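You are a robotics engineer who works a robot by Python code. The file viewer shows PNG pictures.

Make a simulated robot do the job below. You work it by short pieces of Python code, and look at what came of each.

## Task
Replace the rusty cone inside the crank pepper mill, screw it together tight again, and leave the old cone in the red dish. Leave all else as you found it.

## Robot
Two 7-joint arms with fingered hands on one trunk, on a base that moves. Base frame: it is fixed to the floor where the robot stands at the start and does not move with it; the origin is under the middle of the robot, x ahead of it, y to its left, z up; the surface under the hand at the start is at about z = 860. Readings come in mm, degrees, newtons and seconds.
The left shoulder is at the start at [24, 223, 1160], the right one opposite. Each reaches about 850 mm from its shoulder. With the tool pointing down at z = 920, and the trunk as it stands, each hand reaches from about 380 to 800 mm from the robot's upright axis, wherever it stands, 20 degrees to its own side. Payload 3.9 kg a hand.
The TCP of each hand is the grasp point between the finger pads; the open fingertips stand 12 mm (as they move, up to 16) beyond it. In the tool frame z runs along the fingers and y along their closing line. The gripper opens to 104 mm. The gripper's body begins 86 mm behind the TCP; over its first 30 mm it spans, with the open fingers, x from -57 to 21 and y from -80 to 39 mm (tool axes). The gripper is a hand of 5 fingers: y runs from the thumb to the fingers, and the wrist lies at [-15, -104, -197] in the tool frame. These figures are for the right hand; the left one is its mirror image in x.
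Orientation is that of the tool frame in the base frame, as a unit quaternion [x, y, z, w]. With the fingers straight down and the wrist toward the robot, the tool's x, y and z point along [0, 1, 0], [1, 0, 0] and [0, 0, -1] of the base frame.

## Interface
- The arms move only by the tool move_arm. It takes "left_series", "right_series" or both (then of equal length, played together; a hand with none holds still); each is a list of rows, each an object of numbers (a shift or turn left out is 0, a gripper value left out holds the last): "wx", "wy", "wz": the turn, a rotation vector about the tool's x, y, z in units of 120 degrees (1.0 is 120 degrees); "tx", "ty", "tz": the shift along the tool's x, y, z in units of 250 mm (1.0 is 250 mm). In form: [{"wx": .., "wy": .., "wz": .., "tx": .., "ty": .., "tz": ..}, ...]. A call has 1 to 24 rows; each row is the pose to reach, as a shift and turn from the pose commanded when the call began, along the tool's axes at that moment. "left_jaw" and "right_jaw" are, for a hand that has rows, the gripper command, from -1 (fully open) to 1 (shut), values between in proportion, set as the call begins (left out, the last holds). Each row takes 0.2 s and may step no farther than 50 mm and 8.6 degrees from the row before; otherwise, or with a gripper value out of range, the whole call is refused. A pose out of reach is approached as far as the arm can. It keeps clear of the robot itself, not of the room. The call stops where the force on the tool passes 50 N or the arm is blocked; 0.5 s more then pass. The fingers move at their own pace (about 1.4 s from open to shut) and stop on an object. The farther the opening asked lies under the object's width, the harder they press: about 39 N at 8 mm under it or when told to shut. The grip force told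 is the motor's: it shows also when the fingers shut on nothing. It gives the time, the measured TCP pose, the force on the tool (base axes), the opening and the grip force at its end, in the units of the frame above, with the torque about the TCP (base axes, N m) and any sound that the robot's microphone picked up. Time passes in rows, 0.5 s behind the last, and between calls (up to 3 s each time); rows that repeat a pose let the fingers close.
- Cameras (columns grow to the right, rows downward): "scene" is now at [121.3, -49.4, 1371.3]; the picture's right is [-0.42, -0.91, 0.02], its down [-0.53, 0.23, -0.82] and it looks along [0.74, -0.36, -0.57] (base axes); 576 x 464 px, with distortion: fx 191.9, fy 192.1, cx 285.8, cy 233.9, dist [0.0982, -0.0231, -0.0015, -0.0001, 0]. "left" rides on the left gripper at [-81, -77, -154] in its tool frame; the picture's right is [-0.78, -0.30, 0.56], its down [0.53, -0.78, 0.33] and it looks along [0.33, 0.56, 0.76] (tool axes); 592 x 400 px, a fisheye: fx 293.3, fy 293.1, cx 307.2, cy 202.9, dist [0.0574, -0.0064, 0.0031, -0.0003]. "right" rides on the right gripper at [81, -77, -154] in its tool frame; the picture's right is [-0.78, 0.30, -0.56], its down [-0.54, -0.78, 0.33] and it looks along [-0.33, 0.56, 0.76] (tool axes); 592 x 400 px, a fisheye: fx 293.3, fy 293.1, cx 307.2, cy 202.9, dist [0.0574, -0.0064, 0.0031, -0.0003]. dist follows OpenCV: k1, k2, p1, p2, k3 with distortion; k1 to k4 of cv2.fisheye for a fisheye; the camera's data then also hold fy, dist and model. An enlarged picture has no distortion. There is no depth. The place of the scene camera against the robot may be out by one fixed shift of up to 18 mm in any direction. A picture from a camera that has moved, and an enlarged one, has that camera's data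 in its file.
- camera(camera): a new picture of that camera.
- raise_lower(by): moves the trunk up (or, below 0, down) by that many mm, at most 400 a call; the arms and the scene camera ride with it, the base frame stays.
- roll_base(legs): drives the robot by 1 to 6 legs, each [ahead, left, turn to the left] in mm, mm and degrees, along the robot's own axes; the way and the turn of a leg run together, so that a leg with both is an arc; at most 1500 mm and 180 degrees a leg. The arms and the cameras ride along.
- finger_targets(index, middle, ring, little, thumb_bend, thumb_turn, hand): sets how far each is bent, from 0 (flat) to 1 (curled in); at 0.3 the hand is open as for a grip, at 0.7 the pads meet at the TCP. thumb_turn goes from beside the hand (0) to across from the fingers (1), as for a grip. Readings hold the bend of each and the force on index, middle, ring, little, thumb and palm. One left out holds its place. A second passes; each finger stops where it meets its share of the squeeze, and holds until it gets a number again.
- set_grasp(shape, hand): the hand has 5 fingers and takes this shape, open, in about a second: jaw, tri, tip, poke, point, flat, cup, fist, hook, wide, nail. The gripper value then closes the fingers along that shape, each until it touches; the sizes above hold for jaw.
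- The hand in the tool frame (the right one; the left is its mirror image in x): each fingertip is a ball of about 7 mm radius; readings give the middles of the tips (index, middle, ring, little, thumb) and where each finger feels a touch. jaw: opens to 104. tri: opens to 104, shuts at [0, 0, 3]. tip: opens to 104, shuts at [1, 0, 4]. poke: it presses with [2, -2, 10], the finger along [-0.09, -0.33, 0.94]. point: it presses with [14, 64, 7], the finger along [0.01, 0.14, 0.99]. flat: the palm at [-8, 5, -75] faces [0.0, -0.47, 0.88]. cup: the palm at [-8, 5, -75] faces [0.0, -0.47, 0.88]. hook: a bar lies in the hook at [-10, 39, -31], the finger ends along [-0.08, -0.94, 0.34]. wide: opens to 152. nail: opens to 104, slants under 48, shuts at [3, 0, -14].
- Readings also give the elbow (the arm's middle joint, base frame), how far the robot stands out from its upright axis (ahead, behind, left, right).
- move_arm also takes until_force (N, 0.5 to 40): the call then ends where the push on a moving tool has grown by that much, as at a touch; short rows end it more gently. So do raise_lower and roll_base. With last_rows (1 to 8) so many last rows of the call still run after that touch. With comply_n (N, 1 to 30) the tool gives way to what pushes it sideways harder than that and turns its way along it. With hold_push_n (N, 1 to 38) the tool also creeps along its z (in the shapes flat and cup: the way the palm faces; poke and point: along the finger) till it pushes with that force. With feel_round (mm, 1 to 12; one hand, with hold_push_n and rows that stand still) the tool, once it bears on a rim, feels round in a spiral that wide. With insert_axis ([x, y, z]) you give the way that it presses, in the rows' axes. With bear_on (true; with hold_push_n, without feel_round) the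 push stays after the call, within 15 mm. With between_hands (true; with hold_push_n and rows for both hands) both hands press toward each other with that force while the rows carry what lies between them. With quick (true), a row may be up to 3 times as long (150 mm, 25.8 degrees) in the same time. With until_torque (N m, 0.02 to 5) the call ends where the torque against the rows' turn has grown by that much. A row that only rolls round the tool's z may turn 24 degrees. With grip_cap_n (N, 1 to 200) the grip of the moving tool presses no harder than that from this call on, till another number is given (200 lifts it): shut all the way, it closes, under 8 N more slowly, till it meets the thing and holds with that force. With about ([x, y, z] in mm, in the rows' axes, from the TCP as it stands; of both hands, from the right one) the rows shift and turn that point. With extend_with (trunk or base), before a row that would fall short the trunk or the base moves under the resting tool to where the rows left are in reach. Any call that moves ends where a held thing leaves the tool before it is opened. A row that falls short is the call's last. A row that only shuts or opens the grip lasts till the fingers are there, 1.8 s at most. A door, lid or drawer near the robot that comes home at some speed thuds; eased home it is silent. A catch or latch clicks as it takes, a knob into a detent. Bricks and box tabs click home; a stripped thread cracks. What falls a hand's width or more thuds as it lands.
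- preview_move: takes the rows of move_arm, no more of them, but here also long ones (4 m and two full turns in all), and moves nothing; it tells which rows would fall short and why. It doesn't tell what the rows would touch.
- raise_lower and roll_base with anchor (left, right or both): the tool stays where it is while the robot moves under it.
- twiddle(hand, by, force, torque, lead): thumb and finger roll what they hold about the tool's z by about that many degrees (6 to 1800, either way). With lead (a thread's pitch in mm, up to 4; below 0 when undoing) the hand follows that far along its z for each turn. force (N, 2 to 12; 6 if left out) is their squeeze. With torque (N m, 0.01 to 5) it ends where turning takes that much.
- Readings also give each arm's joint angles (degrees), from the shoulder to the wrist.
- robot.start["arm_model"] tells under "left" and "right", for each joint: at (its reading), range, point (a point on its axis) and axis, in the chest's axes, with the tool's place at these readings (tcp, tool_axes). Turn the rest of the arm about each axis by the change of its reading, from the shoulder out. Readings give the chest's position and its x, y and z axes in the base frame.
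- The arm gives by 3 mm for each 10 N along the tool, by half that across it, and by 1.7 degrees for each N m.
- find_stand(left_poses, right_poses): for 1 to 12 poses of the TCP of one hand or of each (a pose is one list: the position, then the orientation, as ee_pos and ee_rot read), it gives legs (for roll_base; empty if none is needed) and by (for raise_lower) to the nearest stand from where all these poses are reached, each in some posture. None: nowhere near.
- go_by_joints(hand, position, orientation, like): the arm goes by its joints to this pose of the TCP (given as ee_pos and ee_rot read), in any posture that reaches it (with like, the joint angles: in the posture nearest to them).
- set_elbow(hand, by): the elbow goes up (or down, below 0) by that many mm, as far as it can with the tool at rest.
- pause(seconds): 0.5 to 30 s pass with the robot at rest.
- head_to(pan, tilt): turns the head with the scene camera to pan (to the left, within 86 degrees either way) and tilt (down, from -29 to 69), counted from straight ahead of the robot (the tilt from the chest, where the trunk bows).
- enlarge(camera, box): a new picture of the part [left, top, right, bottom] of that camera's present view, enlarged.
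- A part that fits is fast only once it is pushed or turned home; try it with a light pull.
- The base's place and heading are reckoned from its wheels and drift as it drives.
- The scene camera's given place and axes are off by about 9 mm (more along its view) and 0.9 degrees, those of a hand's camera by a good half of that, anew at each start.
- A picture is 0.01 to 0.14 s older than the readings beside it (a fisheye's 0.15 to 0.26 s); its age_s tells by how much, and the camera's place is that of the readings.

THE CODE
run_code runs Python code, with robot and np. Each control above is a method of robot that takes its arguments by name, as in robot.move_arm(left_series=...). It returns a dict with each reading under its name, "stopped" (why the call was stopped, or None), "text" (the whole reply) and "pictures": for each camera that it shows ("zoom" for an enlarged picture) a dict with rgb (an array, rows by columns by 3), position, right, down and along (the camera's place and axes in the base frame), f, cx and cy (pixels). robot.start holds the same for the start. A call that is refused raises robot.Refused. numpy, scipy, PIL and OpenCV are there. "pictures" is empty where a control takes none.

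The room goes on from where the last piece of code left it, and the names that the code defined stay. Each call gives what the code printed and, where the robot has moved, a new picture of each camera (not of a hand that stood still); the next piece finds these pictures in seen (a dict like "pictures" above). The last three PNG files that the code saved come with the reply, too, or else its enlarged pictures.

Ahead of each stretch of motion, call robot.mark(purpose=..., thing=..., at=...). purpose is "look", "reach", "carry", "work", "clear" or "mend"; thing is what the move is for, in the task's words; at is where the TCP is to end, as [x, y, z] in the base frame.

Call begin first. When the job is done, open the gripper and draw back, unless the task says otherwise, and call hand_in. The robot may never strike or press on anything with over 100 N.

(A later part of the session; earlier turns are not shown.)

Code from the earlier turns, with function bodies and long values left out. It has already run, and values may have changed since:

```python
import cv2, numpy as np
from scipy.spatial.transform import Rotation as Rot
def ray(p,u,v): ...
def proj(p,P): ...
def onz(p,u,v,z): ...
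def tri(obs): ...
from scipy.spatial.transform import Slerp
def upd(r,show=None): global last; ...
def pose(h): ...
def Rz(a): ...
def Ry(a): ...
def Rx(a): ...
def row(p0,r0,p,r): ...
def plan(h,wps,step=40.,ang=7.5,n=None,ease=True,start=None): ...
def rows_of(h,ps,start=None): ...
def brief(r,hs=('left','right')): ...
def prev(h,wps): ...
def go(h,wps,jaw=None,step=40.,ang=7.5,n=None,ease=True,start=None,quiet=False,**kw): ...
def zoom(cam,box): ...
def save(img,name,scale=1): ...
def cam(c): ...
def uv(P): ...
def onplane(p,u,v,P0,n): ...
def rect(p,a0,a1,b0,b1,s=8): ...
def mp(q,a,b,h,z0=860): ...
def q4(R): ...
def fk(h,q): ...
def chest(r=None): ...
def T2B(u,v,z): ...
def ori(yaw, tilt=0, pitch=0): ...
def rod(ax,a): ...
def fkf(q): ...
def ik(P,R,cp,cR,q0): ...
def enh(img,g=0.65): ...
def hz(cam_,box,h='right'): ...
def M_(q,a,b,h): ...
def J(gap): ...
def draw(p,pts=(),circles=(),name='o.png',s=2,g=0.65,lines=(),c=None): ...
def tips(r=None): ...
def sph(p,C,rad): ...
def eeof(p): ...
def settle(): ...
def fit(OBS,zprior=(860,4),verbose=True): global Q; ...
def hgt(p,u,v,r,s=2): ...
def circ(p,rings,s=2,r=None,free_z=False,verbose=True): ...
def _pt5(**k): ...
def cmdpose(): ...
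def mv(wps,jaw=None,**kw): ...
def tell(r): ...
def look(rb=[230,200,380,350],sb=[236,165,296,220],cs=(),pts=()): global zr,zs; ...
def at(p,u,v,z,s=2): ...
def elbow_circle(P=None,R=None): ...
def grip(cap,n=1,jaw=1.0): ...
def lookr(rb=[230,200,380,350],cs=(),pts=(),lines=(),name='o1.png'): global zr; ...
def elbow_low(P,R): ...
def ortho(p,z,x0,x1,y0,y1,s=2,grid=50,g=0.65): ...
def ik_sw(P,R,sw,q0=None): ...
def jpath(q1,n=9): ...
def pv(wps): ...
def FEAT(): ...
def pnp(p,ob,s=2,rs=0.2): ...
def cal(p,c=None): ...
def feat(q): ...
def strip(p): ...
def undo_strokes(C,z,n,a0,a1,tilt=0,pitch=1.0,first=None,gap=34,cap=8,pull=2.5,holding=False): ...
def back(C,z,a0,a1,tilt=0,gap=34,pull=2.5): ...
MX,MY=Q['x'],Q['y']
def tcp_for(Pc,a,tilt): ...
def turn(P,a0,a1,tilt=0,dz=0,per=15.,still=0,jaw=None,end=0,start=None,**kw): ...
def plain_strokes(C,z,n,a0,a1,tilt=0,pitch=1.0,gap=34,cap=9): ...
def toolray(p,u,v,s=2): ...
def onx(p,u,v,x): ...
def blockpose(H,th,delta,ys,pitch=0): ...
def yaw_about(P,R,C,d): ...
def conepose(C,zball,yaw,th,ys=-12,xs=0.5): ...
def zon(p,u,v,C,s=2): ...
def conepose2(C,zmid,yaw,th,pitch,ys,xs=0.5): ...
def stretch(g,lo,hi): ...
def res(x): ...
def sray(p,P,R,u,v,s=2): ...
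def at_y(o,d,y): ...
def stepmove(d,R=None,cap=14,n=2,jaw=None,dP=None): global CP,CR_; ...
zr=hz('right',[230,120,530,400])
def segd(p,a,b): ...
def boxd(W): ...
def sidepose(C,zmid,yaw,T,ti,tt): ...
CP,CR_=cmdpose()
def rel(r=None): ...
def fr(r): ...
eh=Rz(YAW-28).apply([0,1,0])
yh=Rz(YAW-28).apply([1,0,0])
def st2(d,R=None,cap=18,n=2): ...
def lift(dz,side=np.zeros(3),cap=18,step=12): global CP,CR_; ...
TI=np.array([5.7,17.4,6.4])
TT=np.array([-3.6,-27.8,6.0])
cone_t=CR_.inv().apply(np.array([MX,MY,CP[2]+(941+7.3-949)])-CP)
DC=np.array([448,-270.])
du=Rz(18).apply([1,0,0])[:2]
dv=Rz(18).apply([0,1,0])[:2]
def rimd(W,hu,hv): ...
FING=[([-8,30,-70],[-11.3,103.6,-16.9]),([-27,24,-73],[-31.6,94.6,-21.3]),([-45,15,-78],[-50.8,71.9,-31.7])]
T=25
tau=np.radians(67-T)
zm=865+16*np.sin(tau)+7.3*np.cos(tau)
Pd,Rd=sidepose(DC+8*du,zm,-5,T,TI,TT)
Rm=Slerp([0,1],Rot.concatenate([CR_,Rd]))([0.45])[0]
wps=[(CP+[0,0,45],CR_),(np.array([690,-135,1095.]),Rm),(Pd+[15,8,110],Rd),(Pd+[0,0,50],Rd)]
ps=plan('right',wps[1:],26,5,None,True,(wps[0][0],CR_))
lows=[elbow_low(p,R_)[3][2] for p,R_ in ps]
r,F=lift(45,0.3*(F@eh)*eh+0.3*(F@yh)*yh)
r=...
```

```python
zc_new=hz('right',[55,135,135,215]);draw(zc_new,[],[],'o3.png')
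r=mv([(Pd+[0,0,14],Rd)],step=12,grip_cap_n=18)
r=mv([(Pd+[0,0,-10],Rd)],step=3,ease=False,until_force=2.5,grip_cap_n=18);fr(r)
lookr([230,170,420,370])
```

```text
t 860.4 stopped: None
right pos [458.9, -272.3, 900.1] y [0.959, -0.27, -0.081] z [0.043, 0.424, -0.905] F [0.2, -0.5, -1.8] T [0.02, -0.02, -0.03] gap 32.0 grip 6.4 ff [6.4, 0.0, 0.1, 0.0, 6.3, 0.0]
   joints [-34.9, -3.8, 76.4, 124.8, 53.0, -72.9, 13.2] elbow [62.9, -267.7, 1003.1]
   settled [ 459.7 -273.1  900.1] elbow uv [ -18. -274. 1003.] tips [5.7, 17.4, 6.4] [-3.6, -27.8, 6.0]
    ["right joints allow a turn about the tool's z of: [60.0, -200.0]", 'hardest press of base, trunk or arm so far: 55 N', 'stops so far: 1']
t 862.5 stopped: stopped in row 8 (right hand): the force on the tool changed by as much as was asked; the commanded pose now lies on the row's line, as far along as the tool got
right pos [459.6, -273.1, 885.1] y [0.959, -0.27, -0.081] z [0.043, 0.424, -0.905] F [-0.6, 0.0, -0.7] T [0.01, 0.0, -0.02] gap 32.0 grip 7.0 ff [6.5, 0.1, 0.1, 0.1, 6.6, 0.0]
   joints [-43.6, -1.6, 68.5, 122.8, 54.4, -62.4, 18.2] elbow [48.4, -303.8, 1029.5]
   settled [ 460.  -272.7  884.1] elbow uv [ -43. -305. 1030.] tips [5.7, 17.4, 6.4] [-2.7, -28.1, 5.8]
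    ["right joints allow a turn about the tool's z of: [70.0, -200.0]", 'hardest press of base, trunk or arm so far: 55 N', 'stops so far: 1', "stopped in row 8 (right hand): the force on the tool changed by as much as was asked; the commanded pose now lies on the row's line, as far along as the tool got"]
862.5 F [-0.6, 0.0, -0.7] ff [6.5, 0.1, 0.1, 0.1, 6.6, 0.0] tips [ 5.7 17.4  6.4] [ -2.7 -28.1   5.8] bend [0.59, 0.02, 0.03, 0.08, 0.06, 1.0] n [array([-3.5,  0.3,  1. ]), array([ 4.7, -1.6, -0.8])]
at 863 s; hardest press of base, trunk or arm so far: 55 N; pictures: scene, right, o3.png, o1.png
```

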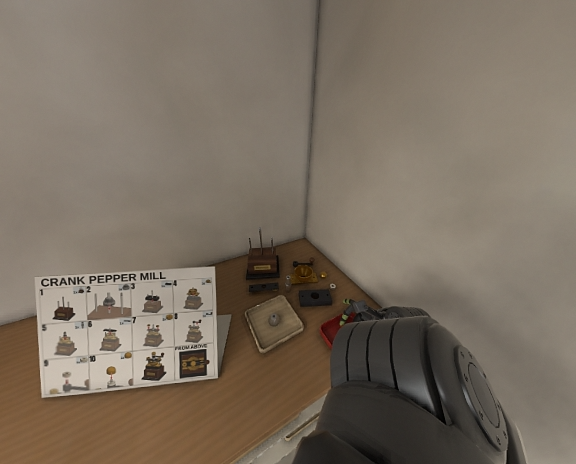

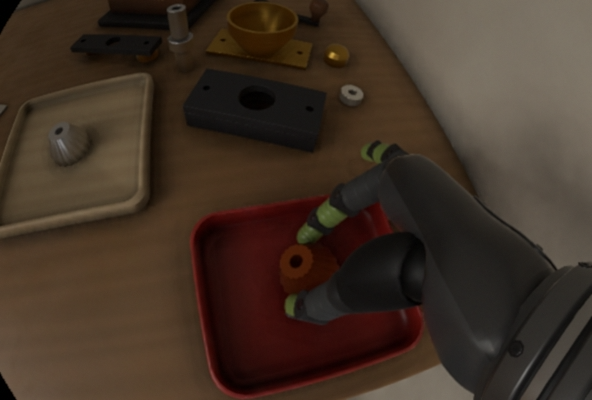

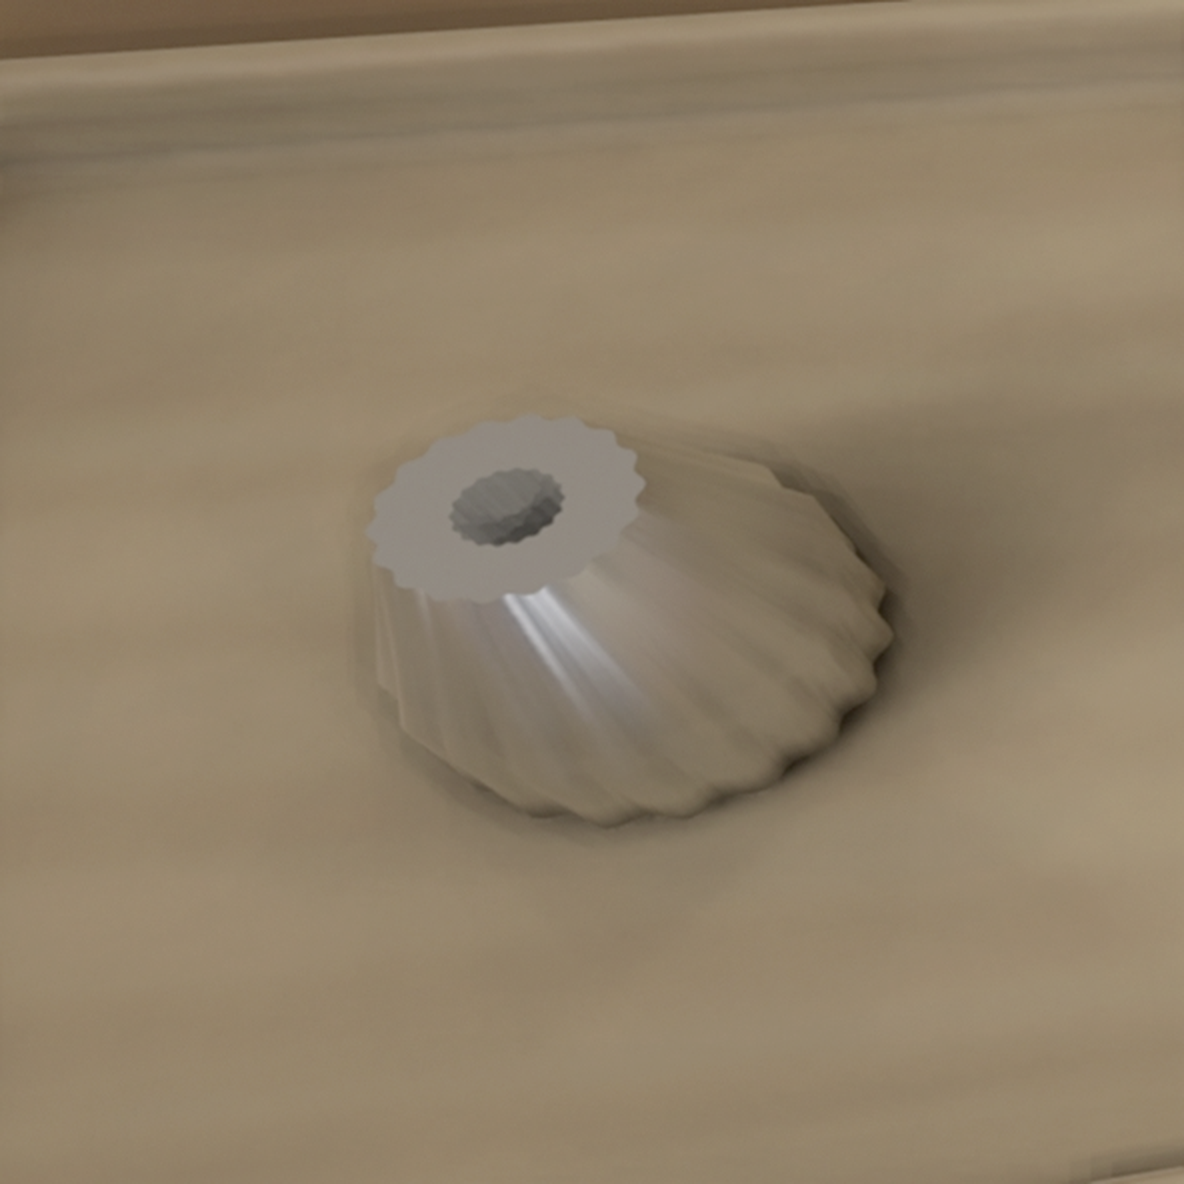

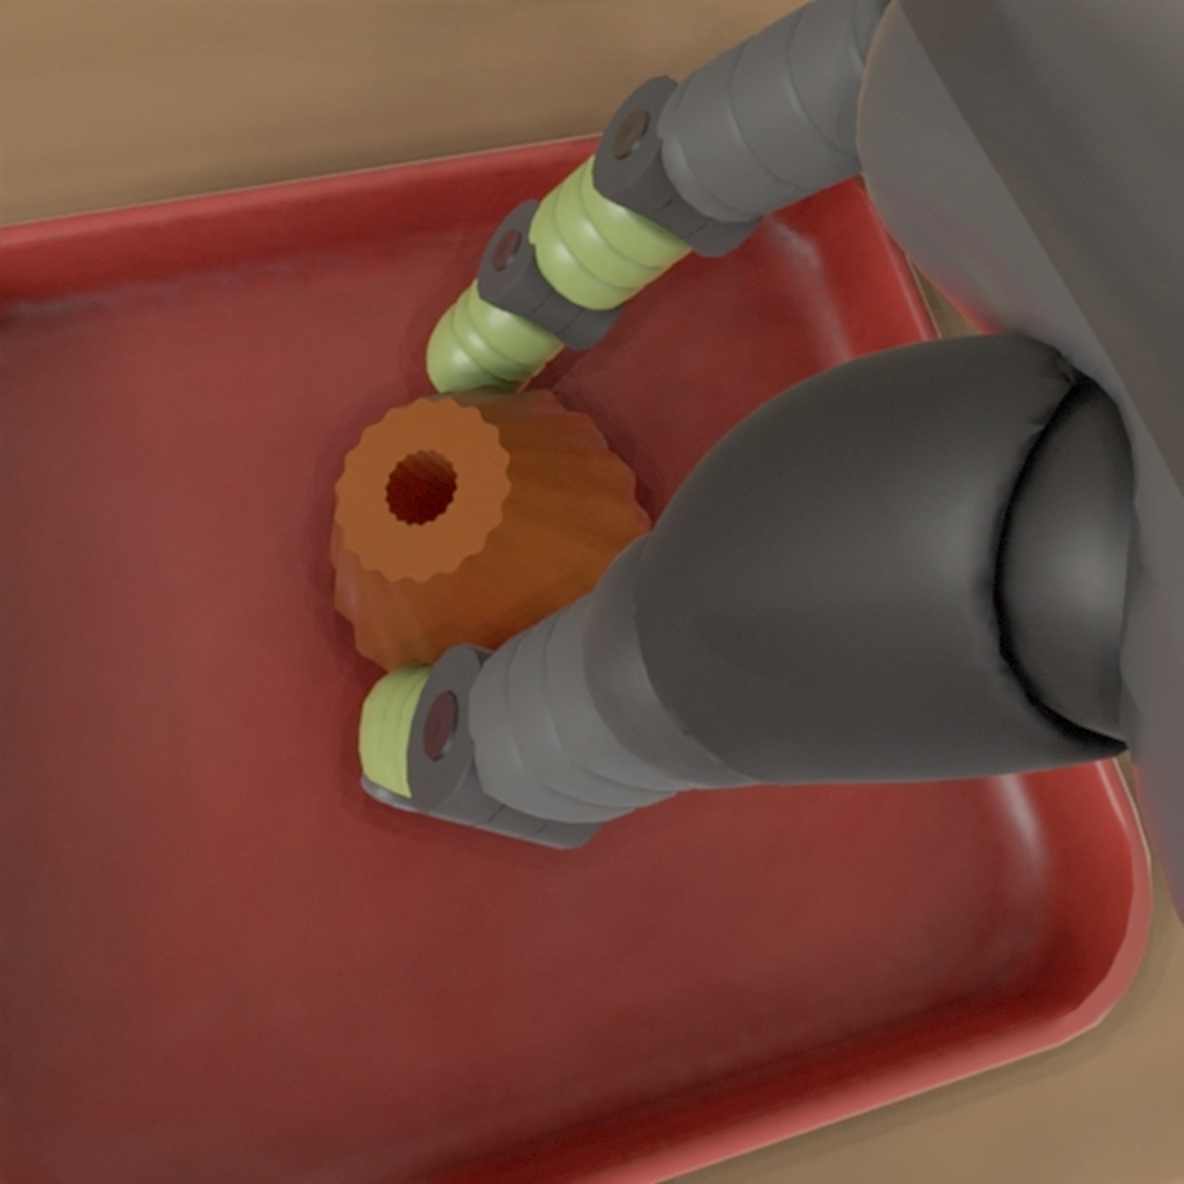

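```python
P0,R0_=cmdpose()
r=mv([(P0+[0,0,-5],R0_)],step=2.5,ease=False,until_force=3,grip_cap_n=18);fr(r)
robot.mark(purpose="clear", thing="old rusty cone", at=[462,-268,960])
fr(robot.finger_targets(hand='right',index=0.5,thumb_bend=0.55,thumb_turn=1.0))
lookr([230,170,420,370])
zc_new2=hz('right',[30,105,110,185]);draw(zc_new2,[],[],'o3.png')
```

```text
t 863.4 stopped: None
right pos [459.5, -272.7, 879.1] y [0.96, -0.269, -0.078] z [0.045, 0.423, -0.905] F [0.6, -1.0, -0.8] T [0.03, -0.02, 0.0] gap 32.0 grip 6.6 ff [6.7, 0.1, 0.0, 0.0, 6.5, 0.1]
   joints [-45.0, -1.1, 66.9, 122.1, 54.5, -60.2, 18.9] elbow [45.1, -306.8, 1037.3]
   settled [ 460.2 -273.3  880.3] elbow uv [ -47. -307. 1037.] tips [5.7, 17.4, 6.4] [-2.7, -28.1, 5.8]
    ["right joints allow a turn about the tool's z of: [70.0, -200.0]", 'hardest press of base, trunk or arm so far: 55 N', 'stops so far: 1']
863.4 F [0.6, -1.0, -0.8] ff [6.7, 0.1, 0.0, 0.0, 6.5, 0.1] tips [ 5.7 17.4  6.4] [ -2.7 -28.1   5.8] bend [0.59, 0.02, 0.03, 0.08, 0.06, 1.0] n [array([-2.9,  0.4,  0.9]), array([ 4.7, -1.8, -0.3])]
864.5 F [-0.2, 0.4, -0.3] ff [0.0, 0.0, 0.0, 0.0, 0.0, 0.0] tips [ 6.1 32.3  4.6] [ -3.1 -42.5   4.7] bend [0.5, 0.02, 0.03, 0.08, 0.33, 1.0] n [None, None]
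at 865 s; hardest press of base, trunk or arm so far: 55 N; pictures: scene, right, o1.png, o3.png
```

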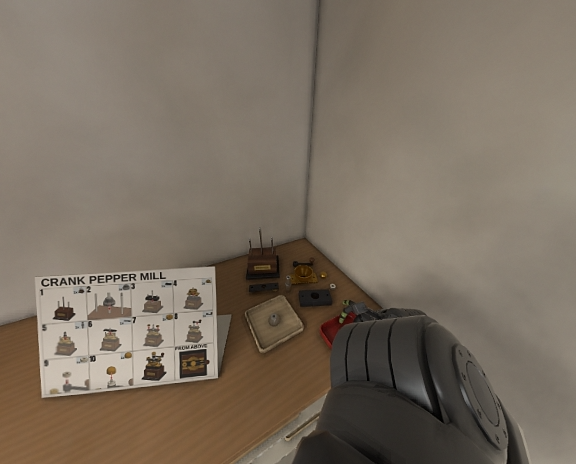

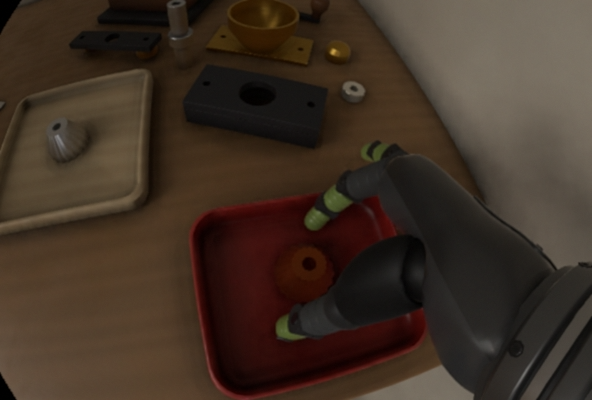

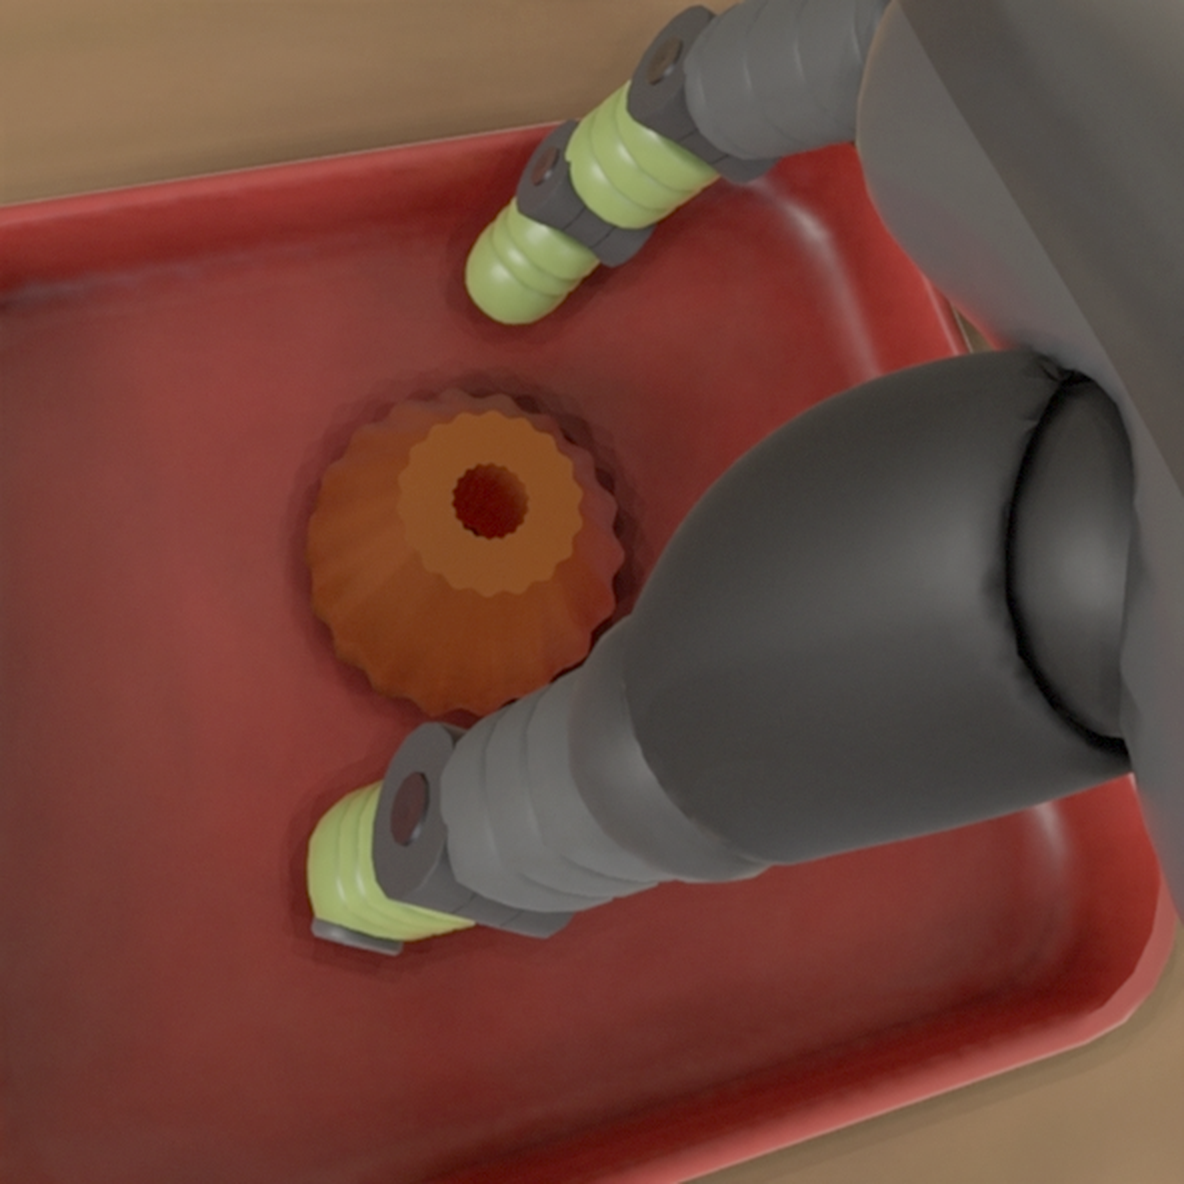

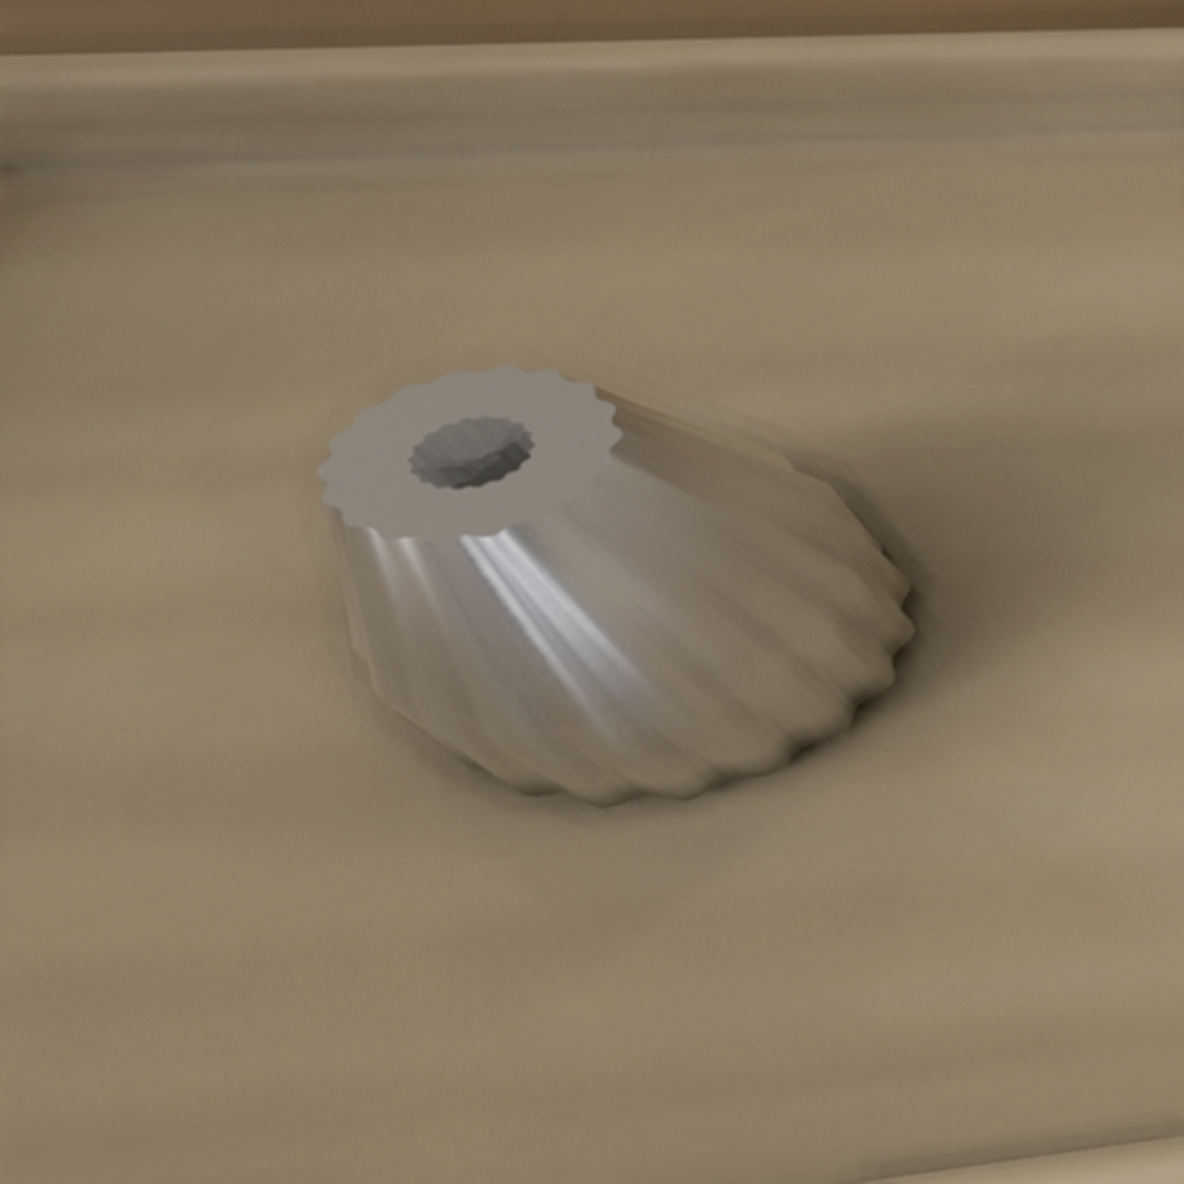

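```python
print(at(zc_new,507,507,891),at(zc_new2,471,453,891))
TI2=np.array([6.5,18.5,5.0]);TT2=np.array([-2.8,-29,6.3])
NC=np.array([543.3,-51.5])
Pn,Rn=sidepose(NC,866+8,28,2,TI2,TT2);print(Pn,Rn.apply([0,1,0]),'cam',Pn+Rn.apply([81,-77,-154]),elbow_low(Pn,Rn))
P0,R0_=cmdpose()
wps=[(P0+[0,0,55],R0_),(np.array([500,-170,960.]),Slerp([0,1],Rot.concatenate([R0_,Rn]))([0.55])[0]),(Pn+[0,0,70],Rn),(Pn+[0,0,32],Rn)]
ps=plan('right',wps,32,6,None,True,(P0,R0_));print(len(ps),[tuple(np.round(elbow_low(p,R_)[4][[0,2]])) for p,R_ in ps])
pv(wps)
```

```text
[544.2 -46.9 891. ] [543.1 -47.5 891. ]
[549.1 -51.9 879.4] [ 1.   0.3 -0. ] cam [ 458.3   -0.  1038.4] ('L', 342, 'lowest', array([ 191.5, -130.8,  946. ]), array([ 145., -181.,  946.]), 'min v', -470)
12 [(np.float64(133.0), np.float64(946.0)), (np.float64(140.0), np.float64(946.0)), (np.float64(140.0), np.float64(946.0)), (np.float64(141.0), np.float64(946.0)), (np.float64(143.0), np.float64(946.0)), (np.float64(149.0), np.float64(946.0)), (np.float64(153.0), np.float64(947.0)), (np.float64(160.0), np.float64(947.0)), (np.float64(171.0), np.float64(948.0)), (np.float64(185.0), np.float64(950.0)), (np.float64(171.0), np.float64(948.0)), (np.float64(162.0), np.float64(947.0))]
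every row is in reach
at 865 s; hardest press of base, trunk or arm so far: 55 N; pictures: scene
```

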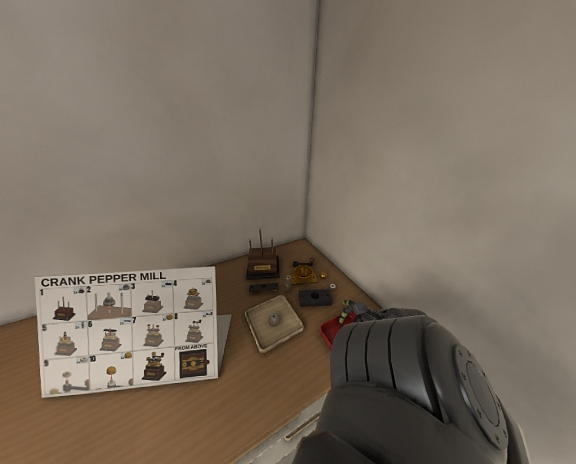

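```python
robot.mark(purpose="reach", thing="new cone", at=list(map(float,np.round(Pn))))
wps[-2]=(Pn+[0,2,70],Rn);wps[-1]=(Pn+[0,2,32],Rn)
r=mv(wps,step=32,ang=6);fr(r)
look(rb=[230,170,420,370],sb=[235,265,335,360])
```

```text
t 868.2 stopped: None
right pos [548.9, -50.3, 910.4] y [0.957, 0.287, -0.035] z [-0.043, 0.022, -0.999] F [-0.5, 0.7, 0.6] T [0.01, -0.02, -0.03] gap 62.3 grip 0.1 ff [0.0, 0.0, 0.0, 0.1, 0.0, 0.1]
   joints [-23.5, 35.6, 24.8, 126.2, 24.3, -79.5, 36.1] elbow [276.6, -324.6, 1025.3]
   settled [550.3 -49.3 911.3] elbow uv [ 170. -391. 1025.] tips [6.1, 32.3, 4.6] [-3.1, -42.5, 4.7]
    ["right joints allow a turn about the tool's z of: [50.0, -220.0]", 'hardest press of base, trunk or arm so far: 55 N', 'stops so far: 1']
868.2 F [-0.5, 0.7, 0.6] ff [0.0, 0.0, 0.0, 0.1, 0.0, 0.1] tips [ 6.1 32.3  4.6] [ -3.1 -42.5   4.7] bend [0.5, 0.02, 0.03, 0.08, 0.33, 1.0] n [None, None]
at 868 s; hardest press of base, trunk or arm so far: 55 N; pictures: scene, right, o1.png, o2.png
```

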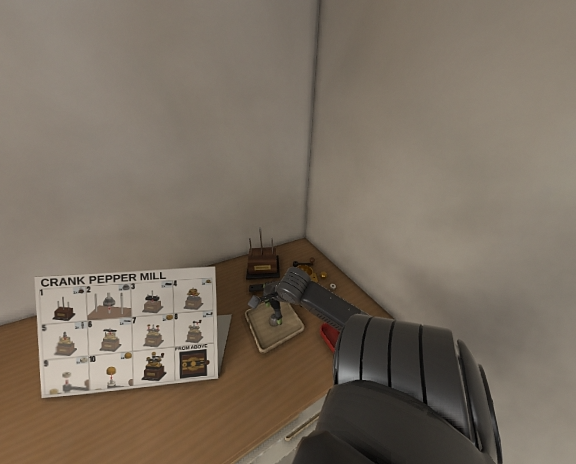

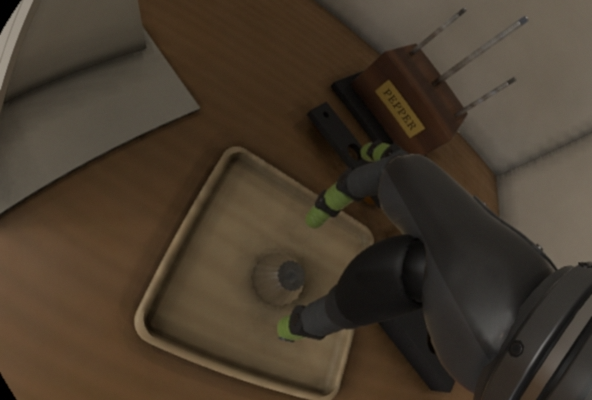

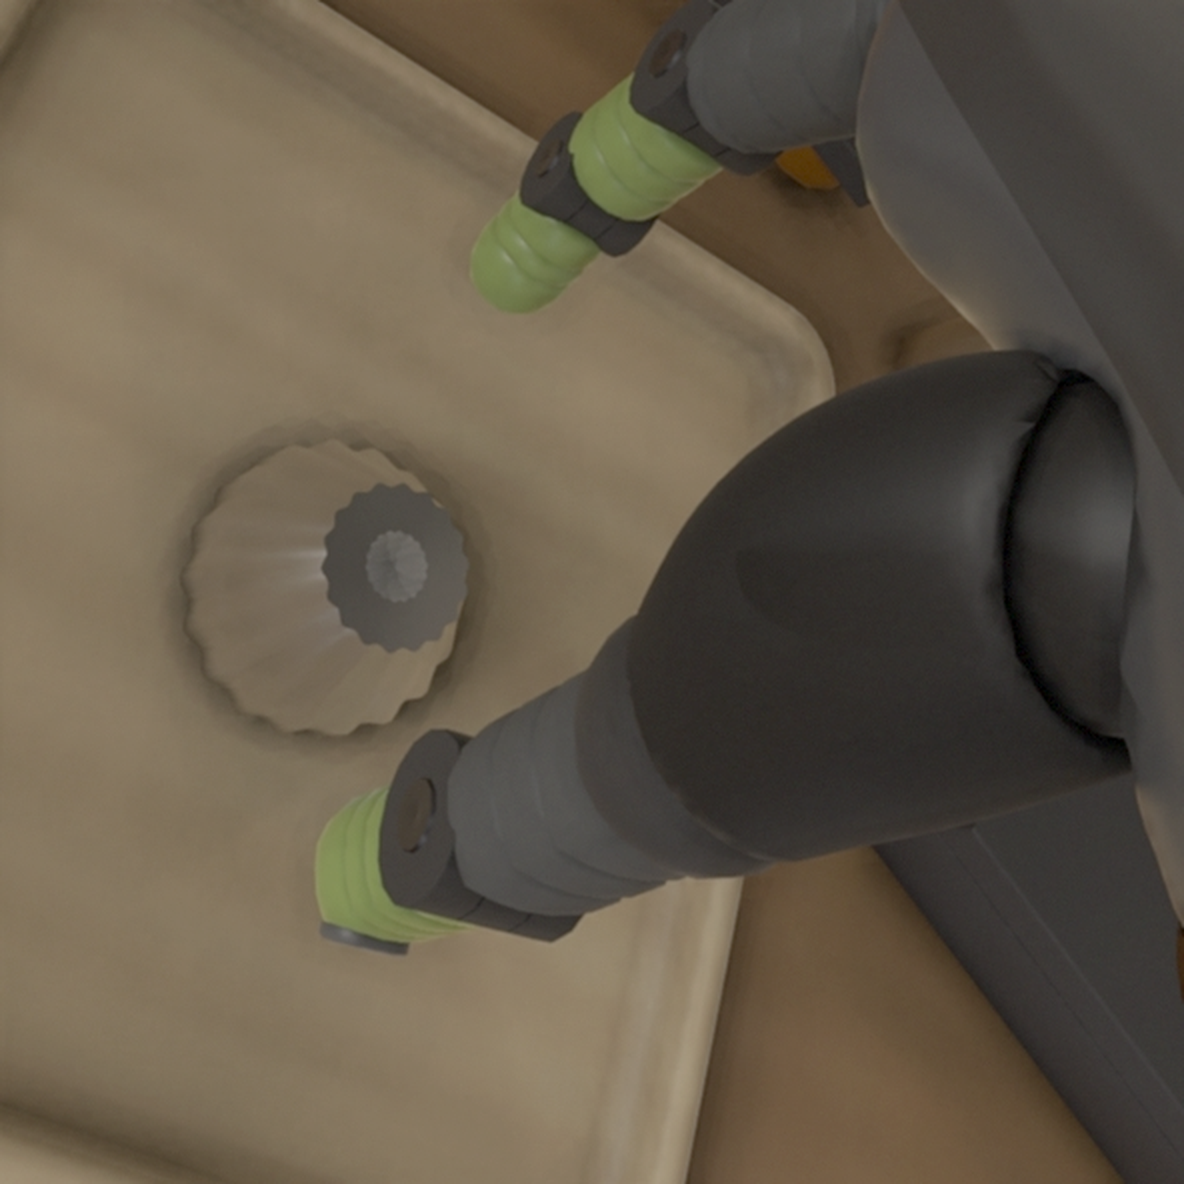

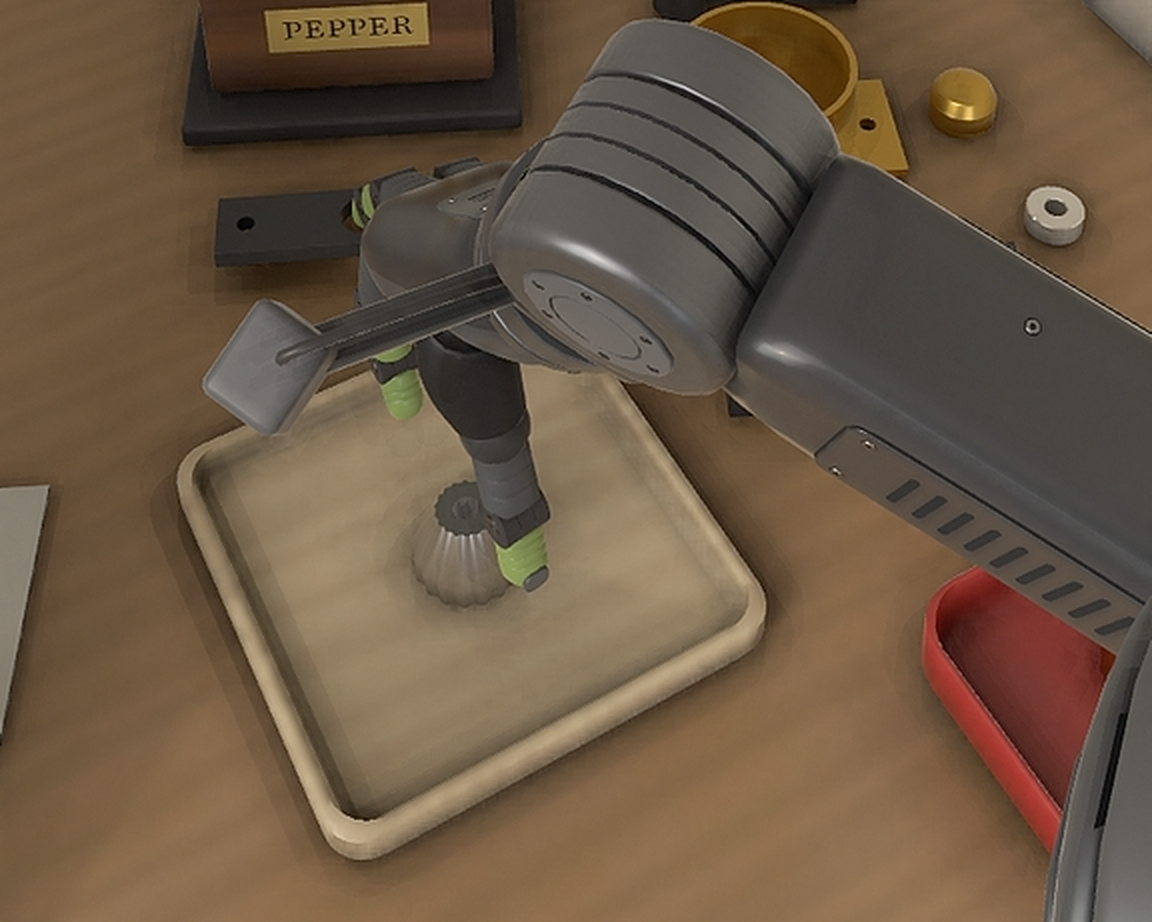

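```python
for z in (888,891,894): print(at(zr,396,567,z))
top=[(385,484),(406,484),(428,492),(446,507),(460,528),(466,552),(468,578),(463,604),(451,627),(434,643),(413,650),(389,650),(365,642),(344,626),(330,601),(321,572),(323,545),(329,519),(343,500),(361,488)]
print(circ(zr,[(891,top)]))
Q=np.array([at(zr,u,v,891) for u,v in top]);c=Q.mean(0);print(c,np.linalg.norm(Q-c,axis=1).mean())
print(pose('right')[0],cmdpose()[0])
```

```text
[544.7 -51.5 888. ]
[543.3 -50.6 891. ]
[541.9 -49.6 894. ]
centre [543.6 -50.5] r [11.1] dz 0.0 rms 0.15 in tool [ 0.1 -6.2 20.5]
[543.6 -50.5  11.1   0. ]
[543.7 -50.4 891. ] 11.102827758481563
[548.9 -50.3 910.4] [549.1 -49.9 911.5]
at 868 s; hardest press of base, trunk or arm so far: 55 N; pictures: scene
```

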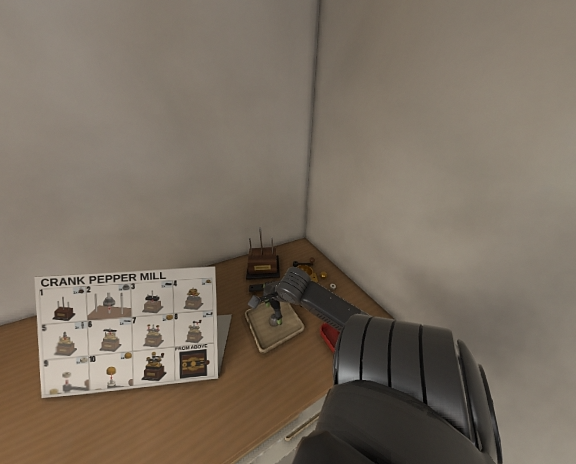

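```python
NC=np.array([543.4,-50.8])
Pn,Rn=sidepose(NC,866+8,28,2,TI2,TT2)
yh=Rz(28).apply([1,0,0]);eh=Rz(28).apply([0,1,0])
r=mv([(Pn+[0,0,8],Rn)],step=12,grip_cap_n=16)
r=upd(robot.finger_targets(hand='right',index=0.555,thumb_bend=0.59,thumb_turn=1.0));fr(r)
r=mv([(Pn+[0,0,-8],Rn)],step=2.5,ease=False,until_force=3.5,grip_cap_n=16);fr(r)
print(tips(r)[[0,4]],r.get('right_touch'))
lookr([230,190,400,370])
```

```text
t 869.5 stopped: None
right pos [549.9, -51.9, 887.4] y [0.957, 0.287, -0.029] z [-0.038, 0.023, -0.999] F [0.5, 0.1, 0.1] T [-0.04, 0.0, -0.03] gap 62.3 grip 0.1 ff [0.1, 0.0, 0.1, 0.0, 0.1, 0.0]
   joints [-24.4, 33.7, 23.1, 123.6, 22.1, -75.4, 35.3] elbow [266.1, -321.5, 1019.3]
   settled [550.3 -50.6 887.7] elbow uv [ 160. -385. 1019.] tips [6.1, 32.3, 4.6] [-3.1, -42.5, 4.7]
    ["right joints allow a turn about the tool's z of: [230.0, -220.0]", 'hardest press of base, trunk or arm so far: 55 N', 'stops so far: 1']
870.6 F [0.3, 0.4, 0.1] ff [0.0, 0.0, 0.1, 0.0, 0.1, 0.1] tips [ 6.3 26.   4.8] [ -3.5 -42.7   4.6] bend [0.55, 0.02, 0.03, 0.08, 0.33, 1.0] n [None, None]
t 872.5 stopped: stopped in row 7 (right hand): the force on the tool changed by as much as was asked; the commanded pose now lies on the row's line, as far along as the tool got
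right pos [548.9, -52.5, 878.3] y [0.957, 0.287, -0.029] z [-0.038, 0.023, -0.999] F [-0.2, -2.1, 2.6] T [0.05, -0.06, 0.02] gap 56.5 grip 1.5 ff [2.3, 0.1, 0.1, 0.1, 0.0, 0.0]
   joints [-24.5, 33.0, 22.4, 122.5, 21.1, -73.9, 35.1] elbow [263.0, -319.8, 1018.3]
   settled [549.9 -51.3 878.8] elbow uv [ 158. -383. 1018.] tips [6.5, 27.5, 3.8] [-3.6, -43.3, 5.6]
    ["right joints allow a turn about the tool's z of: [230.0, -220.0]", 'hardest press of base, trunk or arm so far: 55 N', 'stops so far: 1', "stopped in row 7 (right hand): the force on the tool changed by as much as was asked; the commanded pose now lies on the row's line, as far along as the tool got"]
872.5 F [-0.2, -2.1, 2.6] ff [2.3, 0.1, 0.1, 0.1, 0.0, 0.0] tips [ 6.5 27.5  3.8] [ -3.6 -43.3   5.6] bend [0.55, 0.02, 0.03, 0.08, 0.33, 1.0] n [array([-0.6,  2.7, -8.5]), None]
[[573.2 -38.3 873.9]
 [508.3 -68.3 873.9]] [[9.0, 28.0, 12.4], None, None, None, None]
at 872 s; hardest press of base, trunk or arm so far: 55 N; pictures: scene, right, o1.png
```

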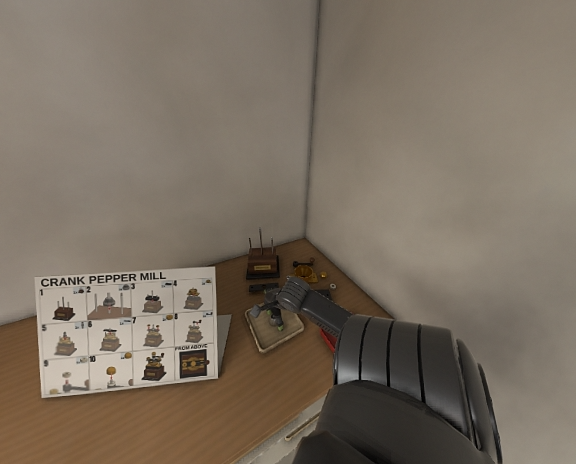

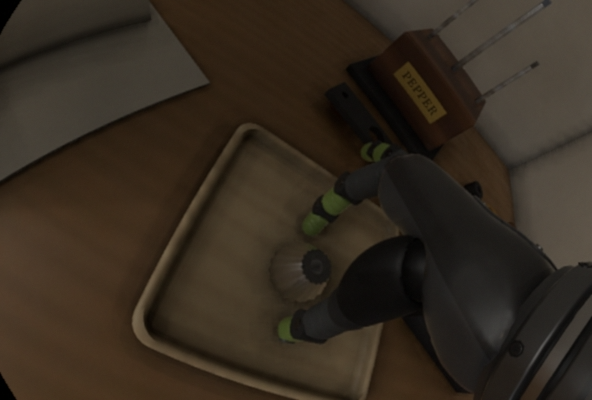

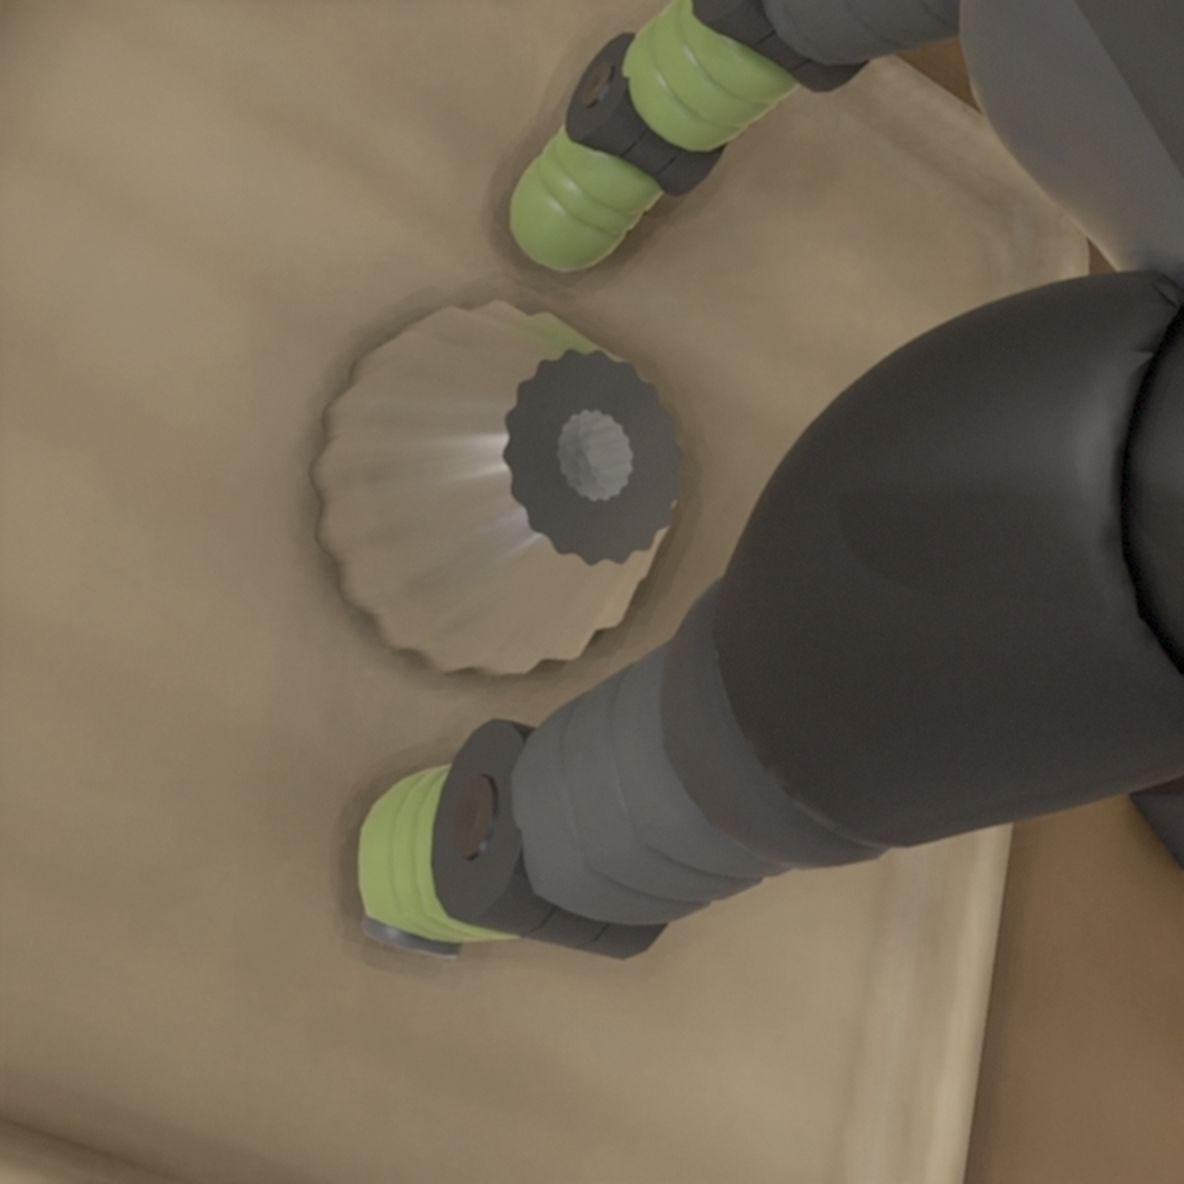

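```python
fr(robot.finger_targets(hand='right',thumb_bend=0.68,thumb_turn=1.0))
CP,CR_=cmdpose();print(CP)
r,F=st2([0,0,-3.0],cap=16);fr(r)
print(tips(r)[[0,4]],r.get('right_touch'))
lookr([230,190,400,370])
```

```text
874.0 F [-0.6, 0.2, 2.0] ff [1.2, 0.0, 0.0, 0.0, 0.1, 0.0] tips [ 6.2 26.   3.4] [ -5.7 -38.    6. ] bend [0.55, 0.02, 0.03, 0.08, 0.33, 1.0] n [array([-0.2,  4. , -8.8]), None]
[549.2 -50.9 878.3]
cz 875.3 z 879.6 F [ 1.3 -0.2  4.5] T [0.09, -0.13, 0.0] ff 4.8 0.0 gap 50.1 tips [6.7, 25.6, 3.5] [-10.9, -37.2, 4.4] dn -9.1 None 
      side y 1.1 e -0.8 z 4.5 bend [0.55, 0.02, 0.03, 0.08, 0.33, 1.0]
874.9 F [1.3, -0.2, 4.5] ff [4.8, 0.0, 0.0, 0.1, 0.0, 0.0] tips [ 6.7 25.6  3.5] [-10.9 -37.2   4.4] bend [0.55, 0.02, 0.03, 0.08, 0.33, 1.0] n [array([ 0.1,  2. , -9.1]), None]
[[572.4 -36.  875.7]
 [517.4 -71.  875.8]] [[8.3, 26.5, 12.6], None, None, None, None]
at 875 s; hardest press of base, trunk or arm so far: 55 N; pictures: scene, right, o1.png
```

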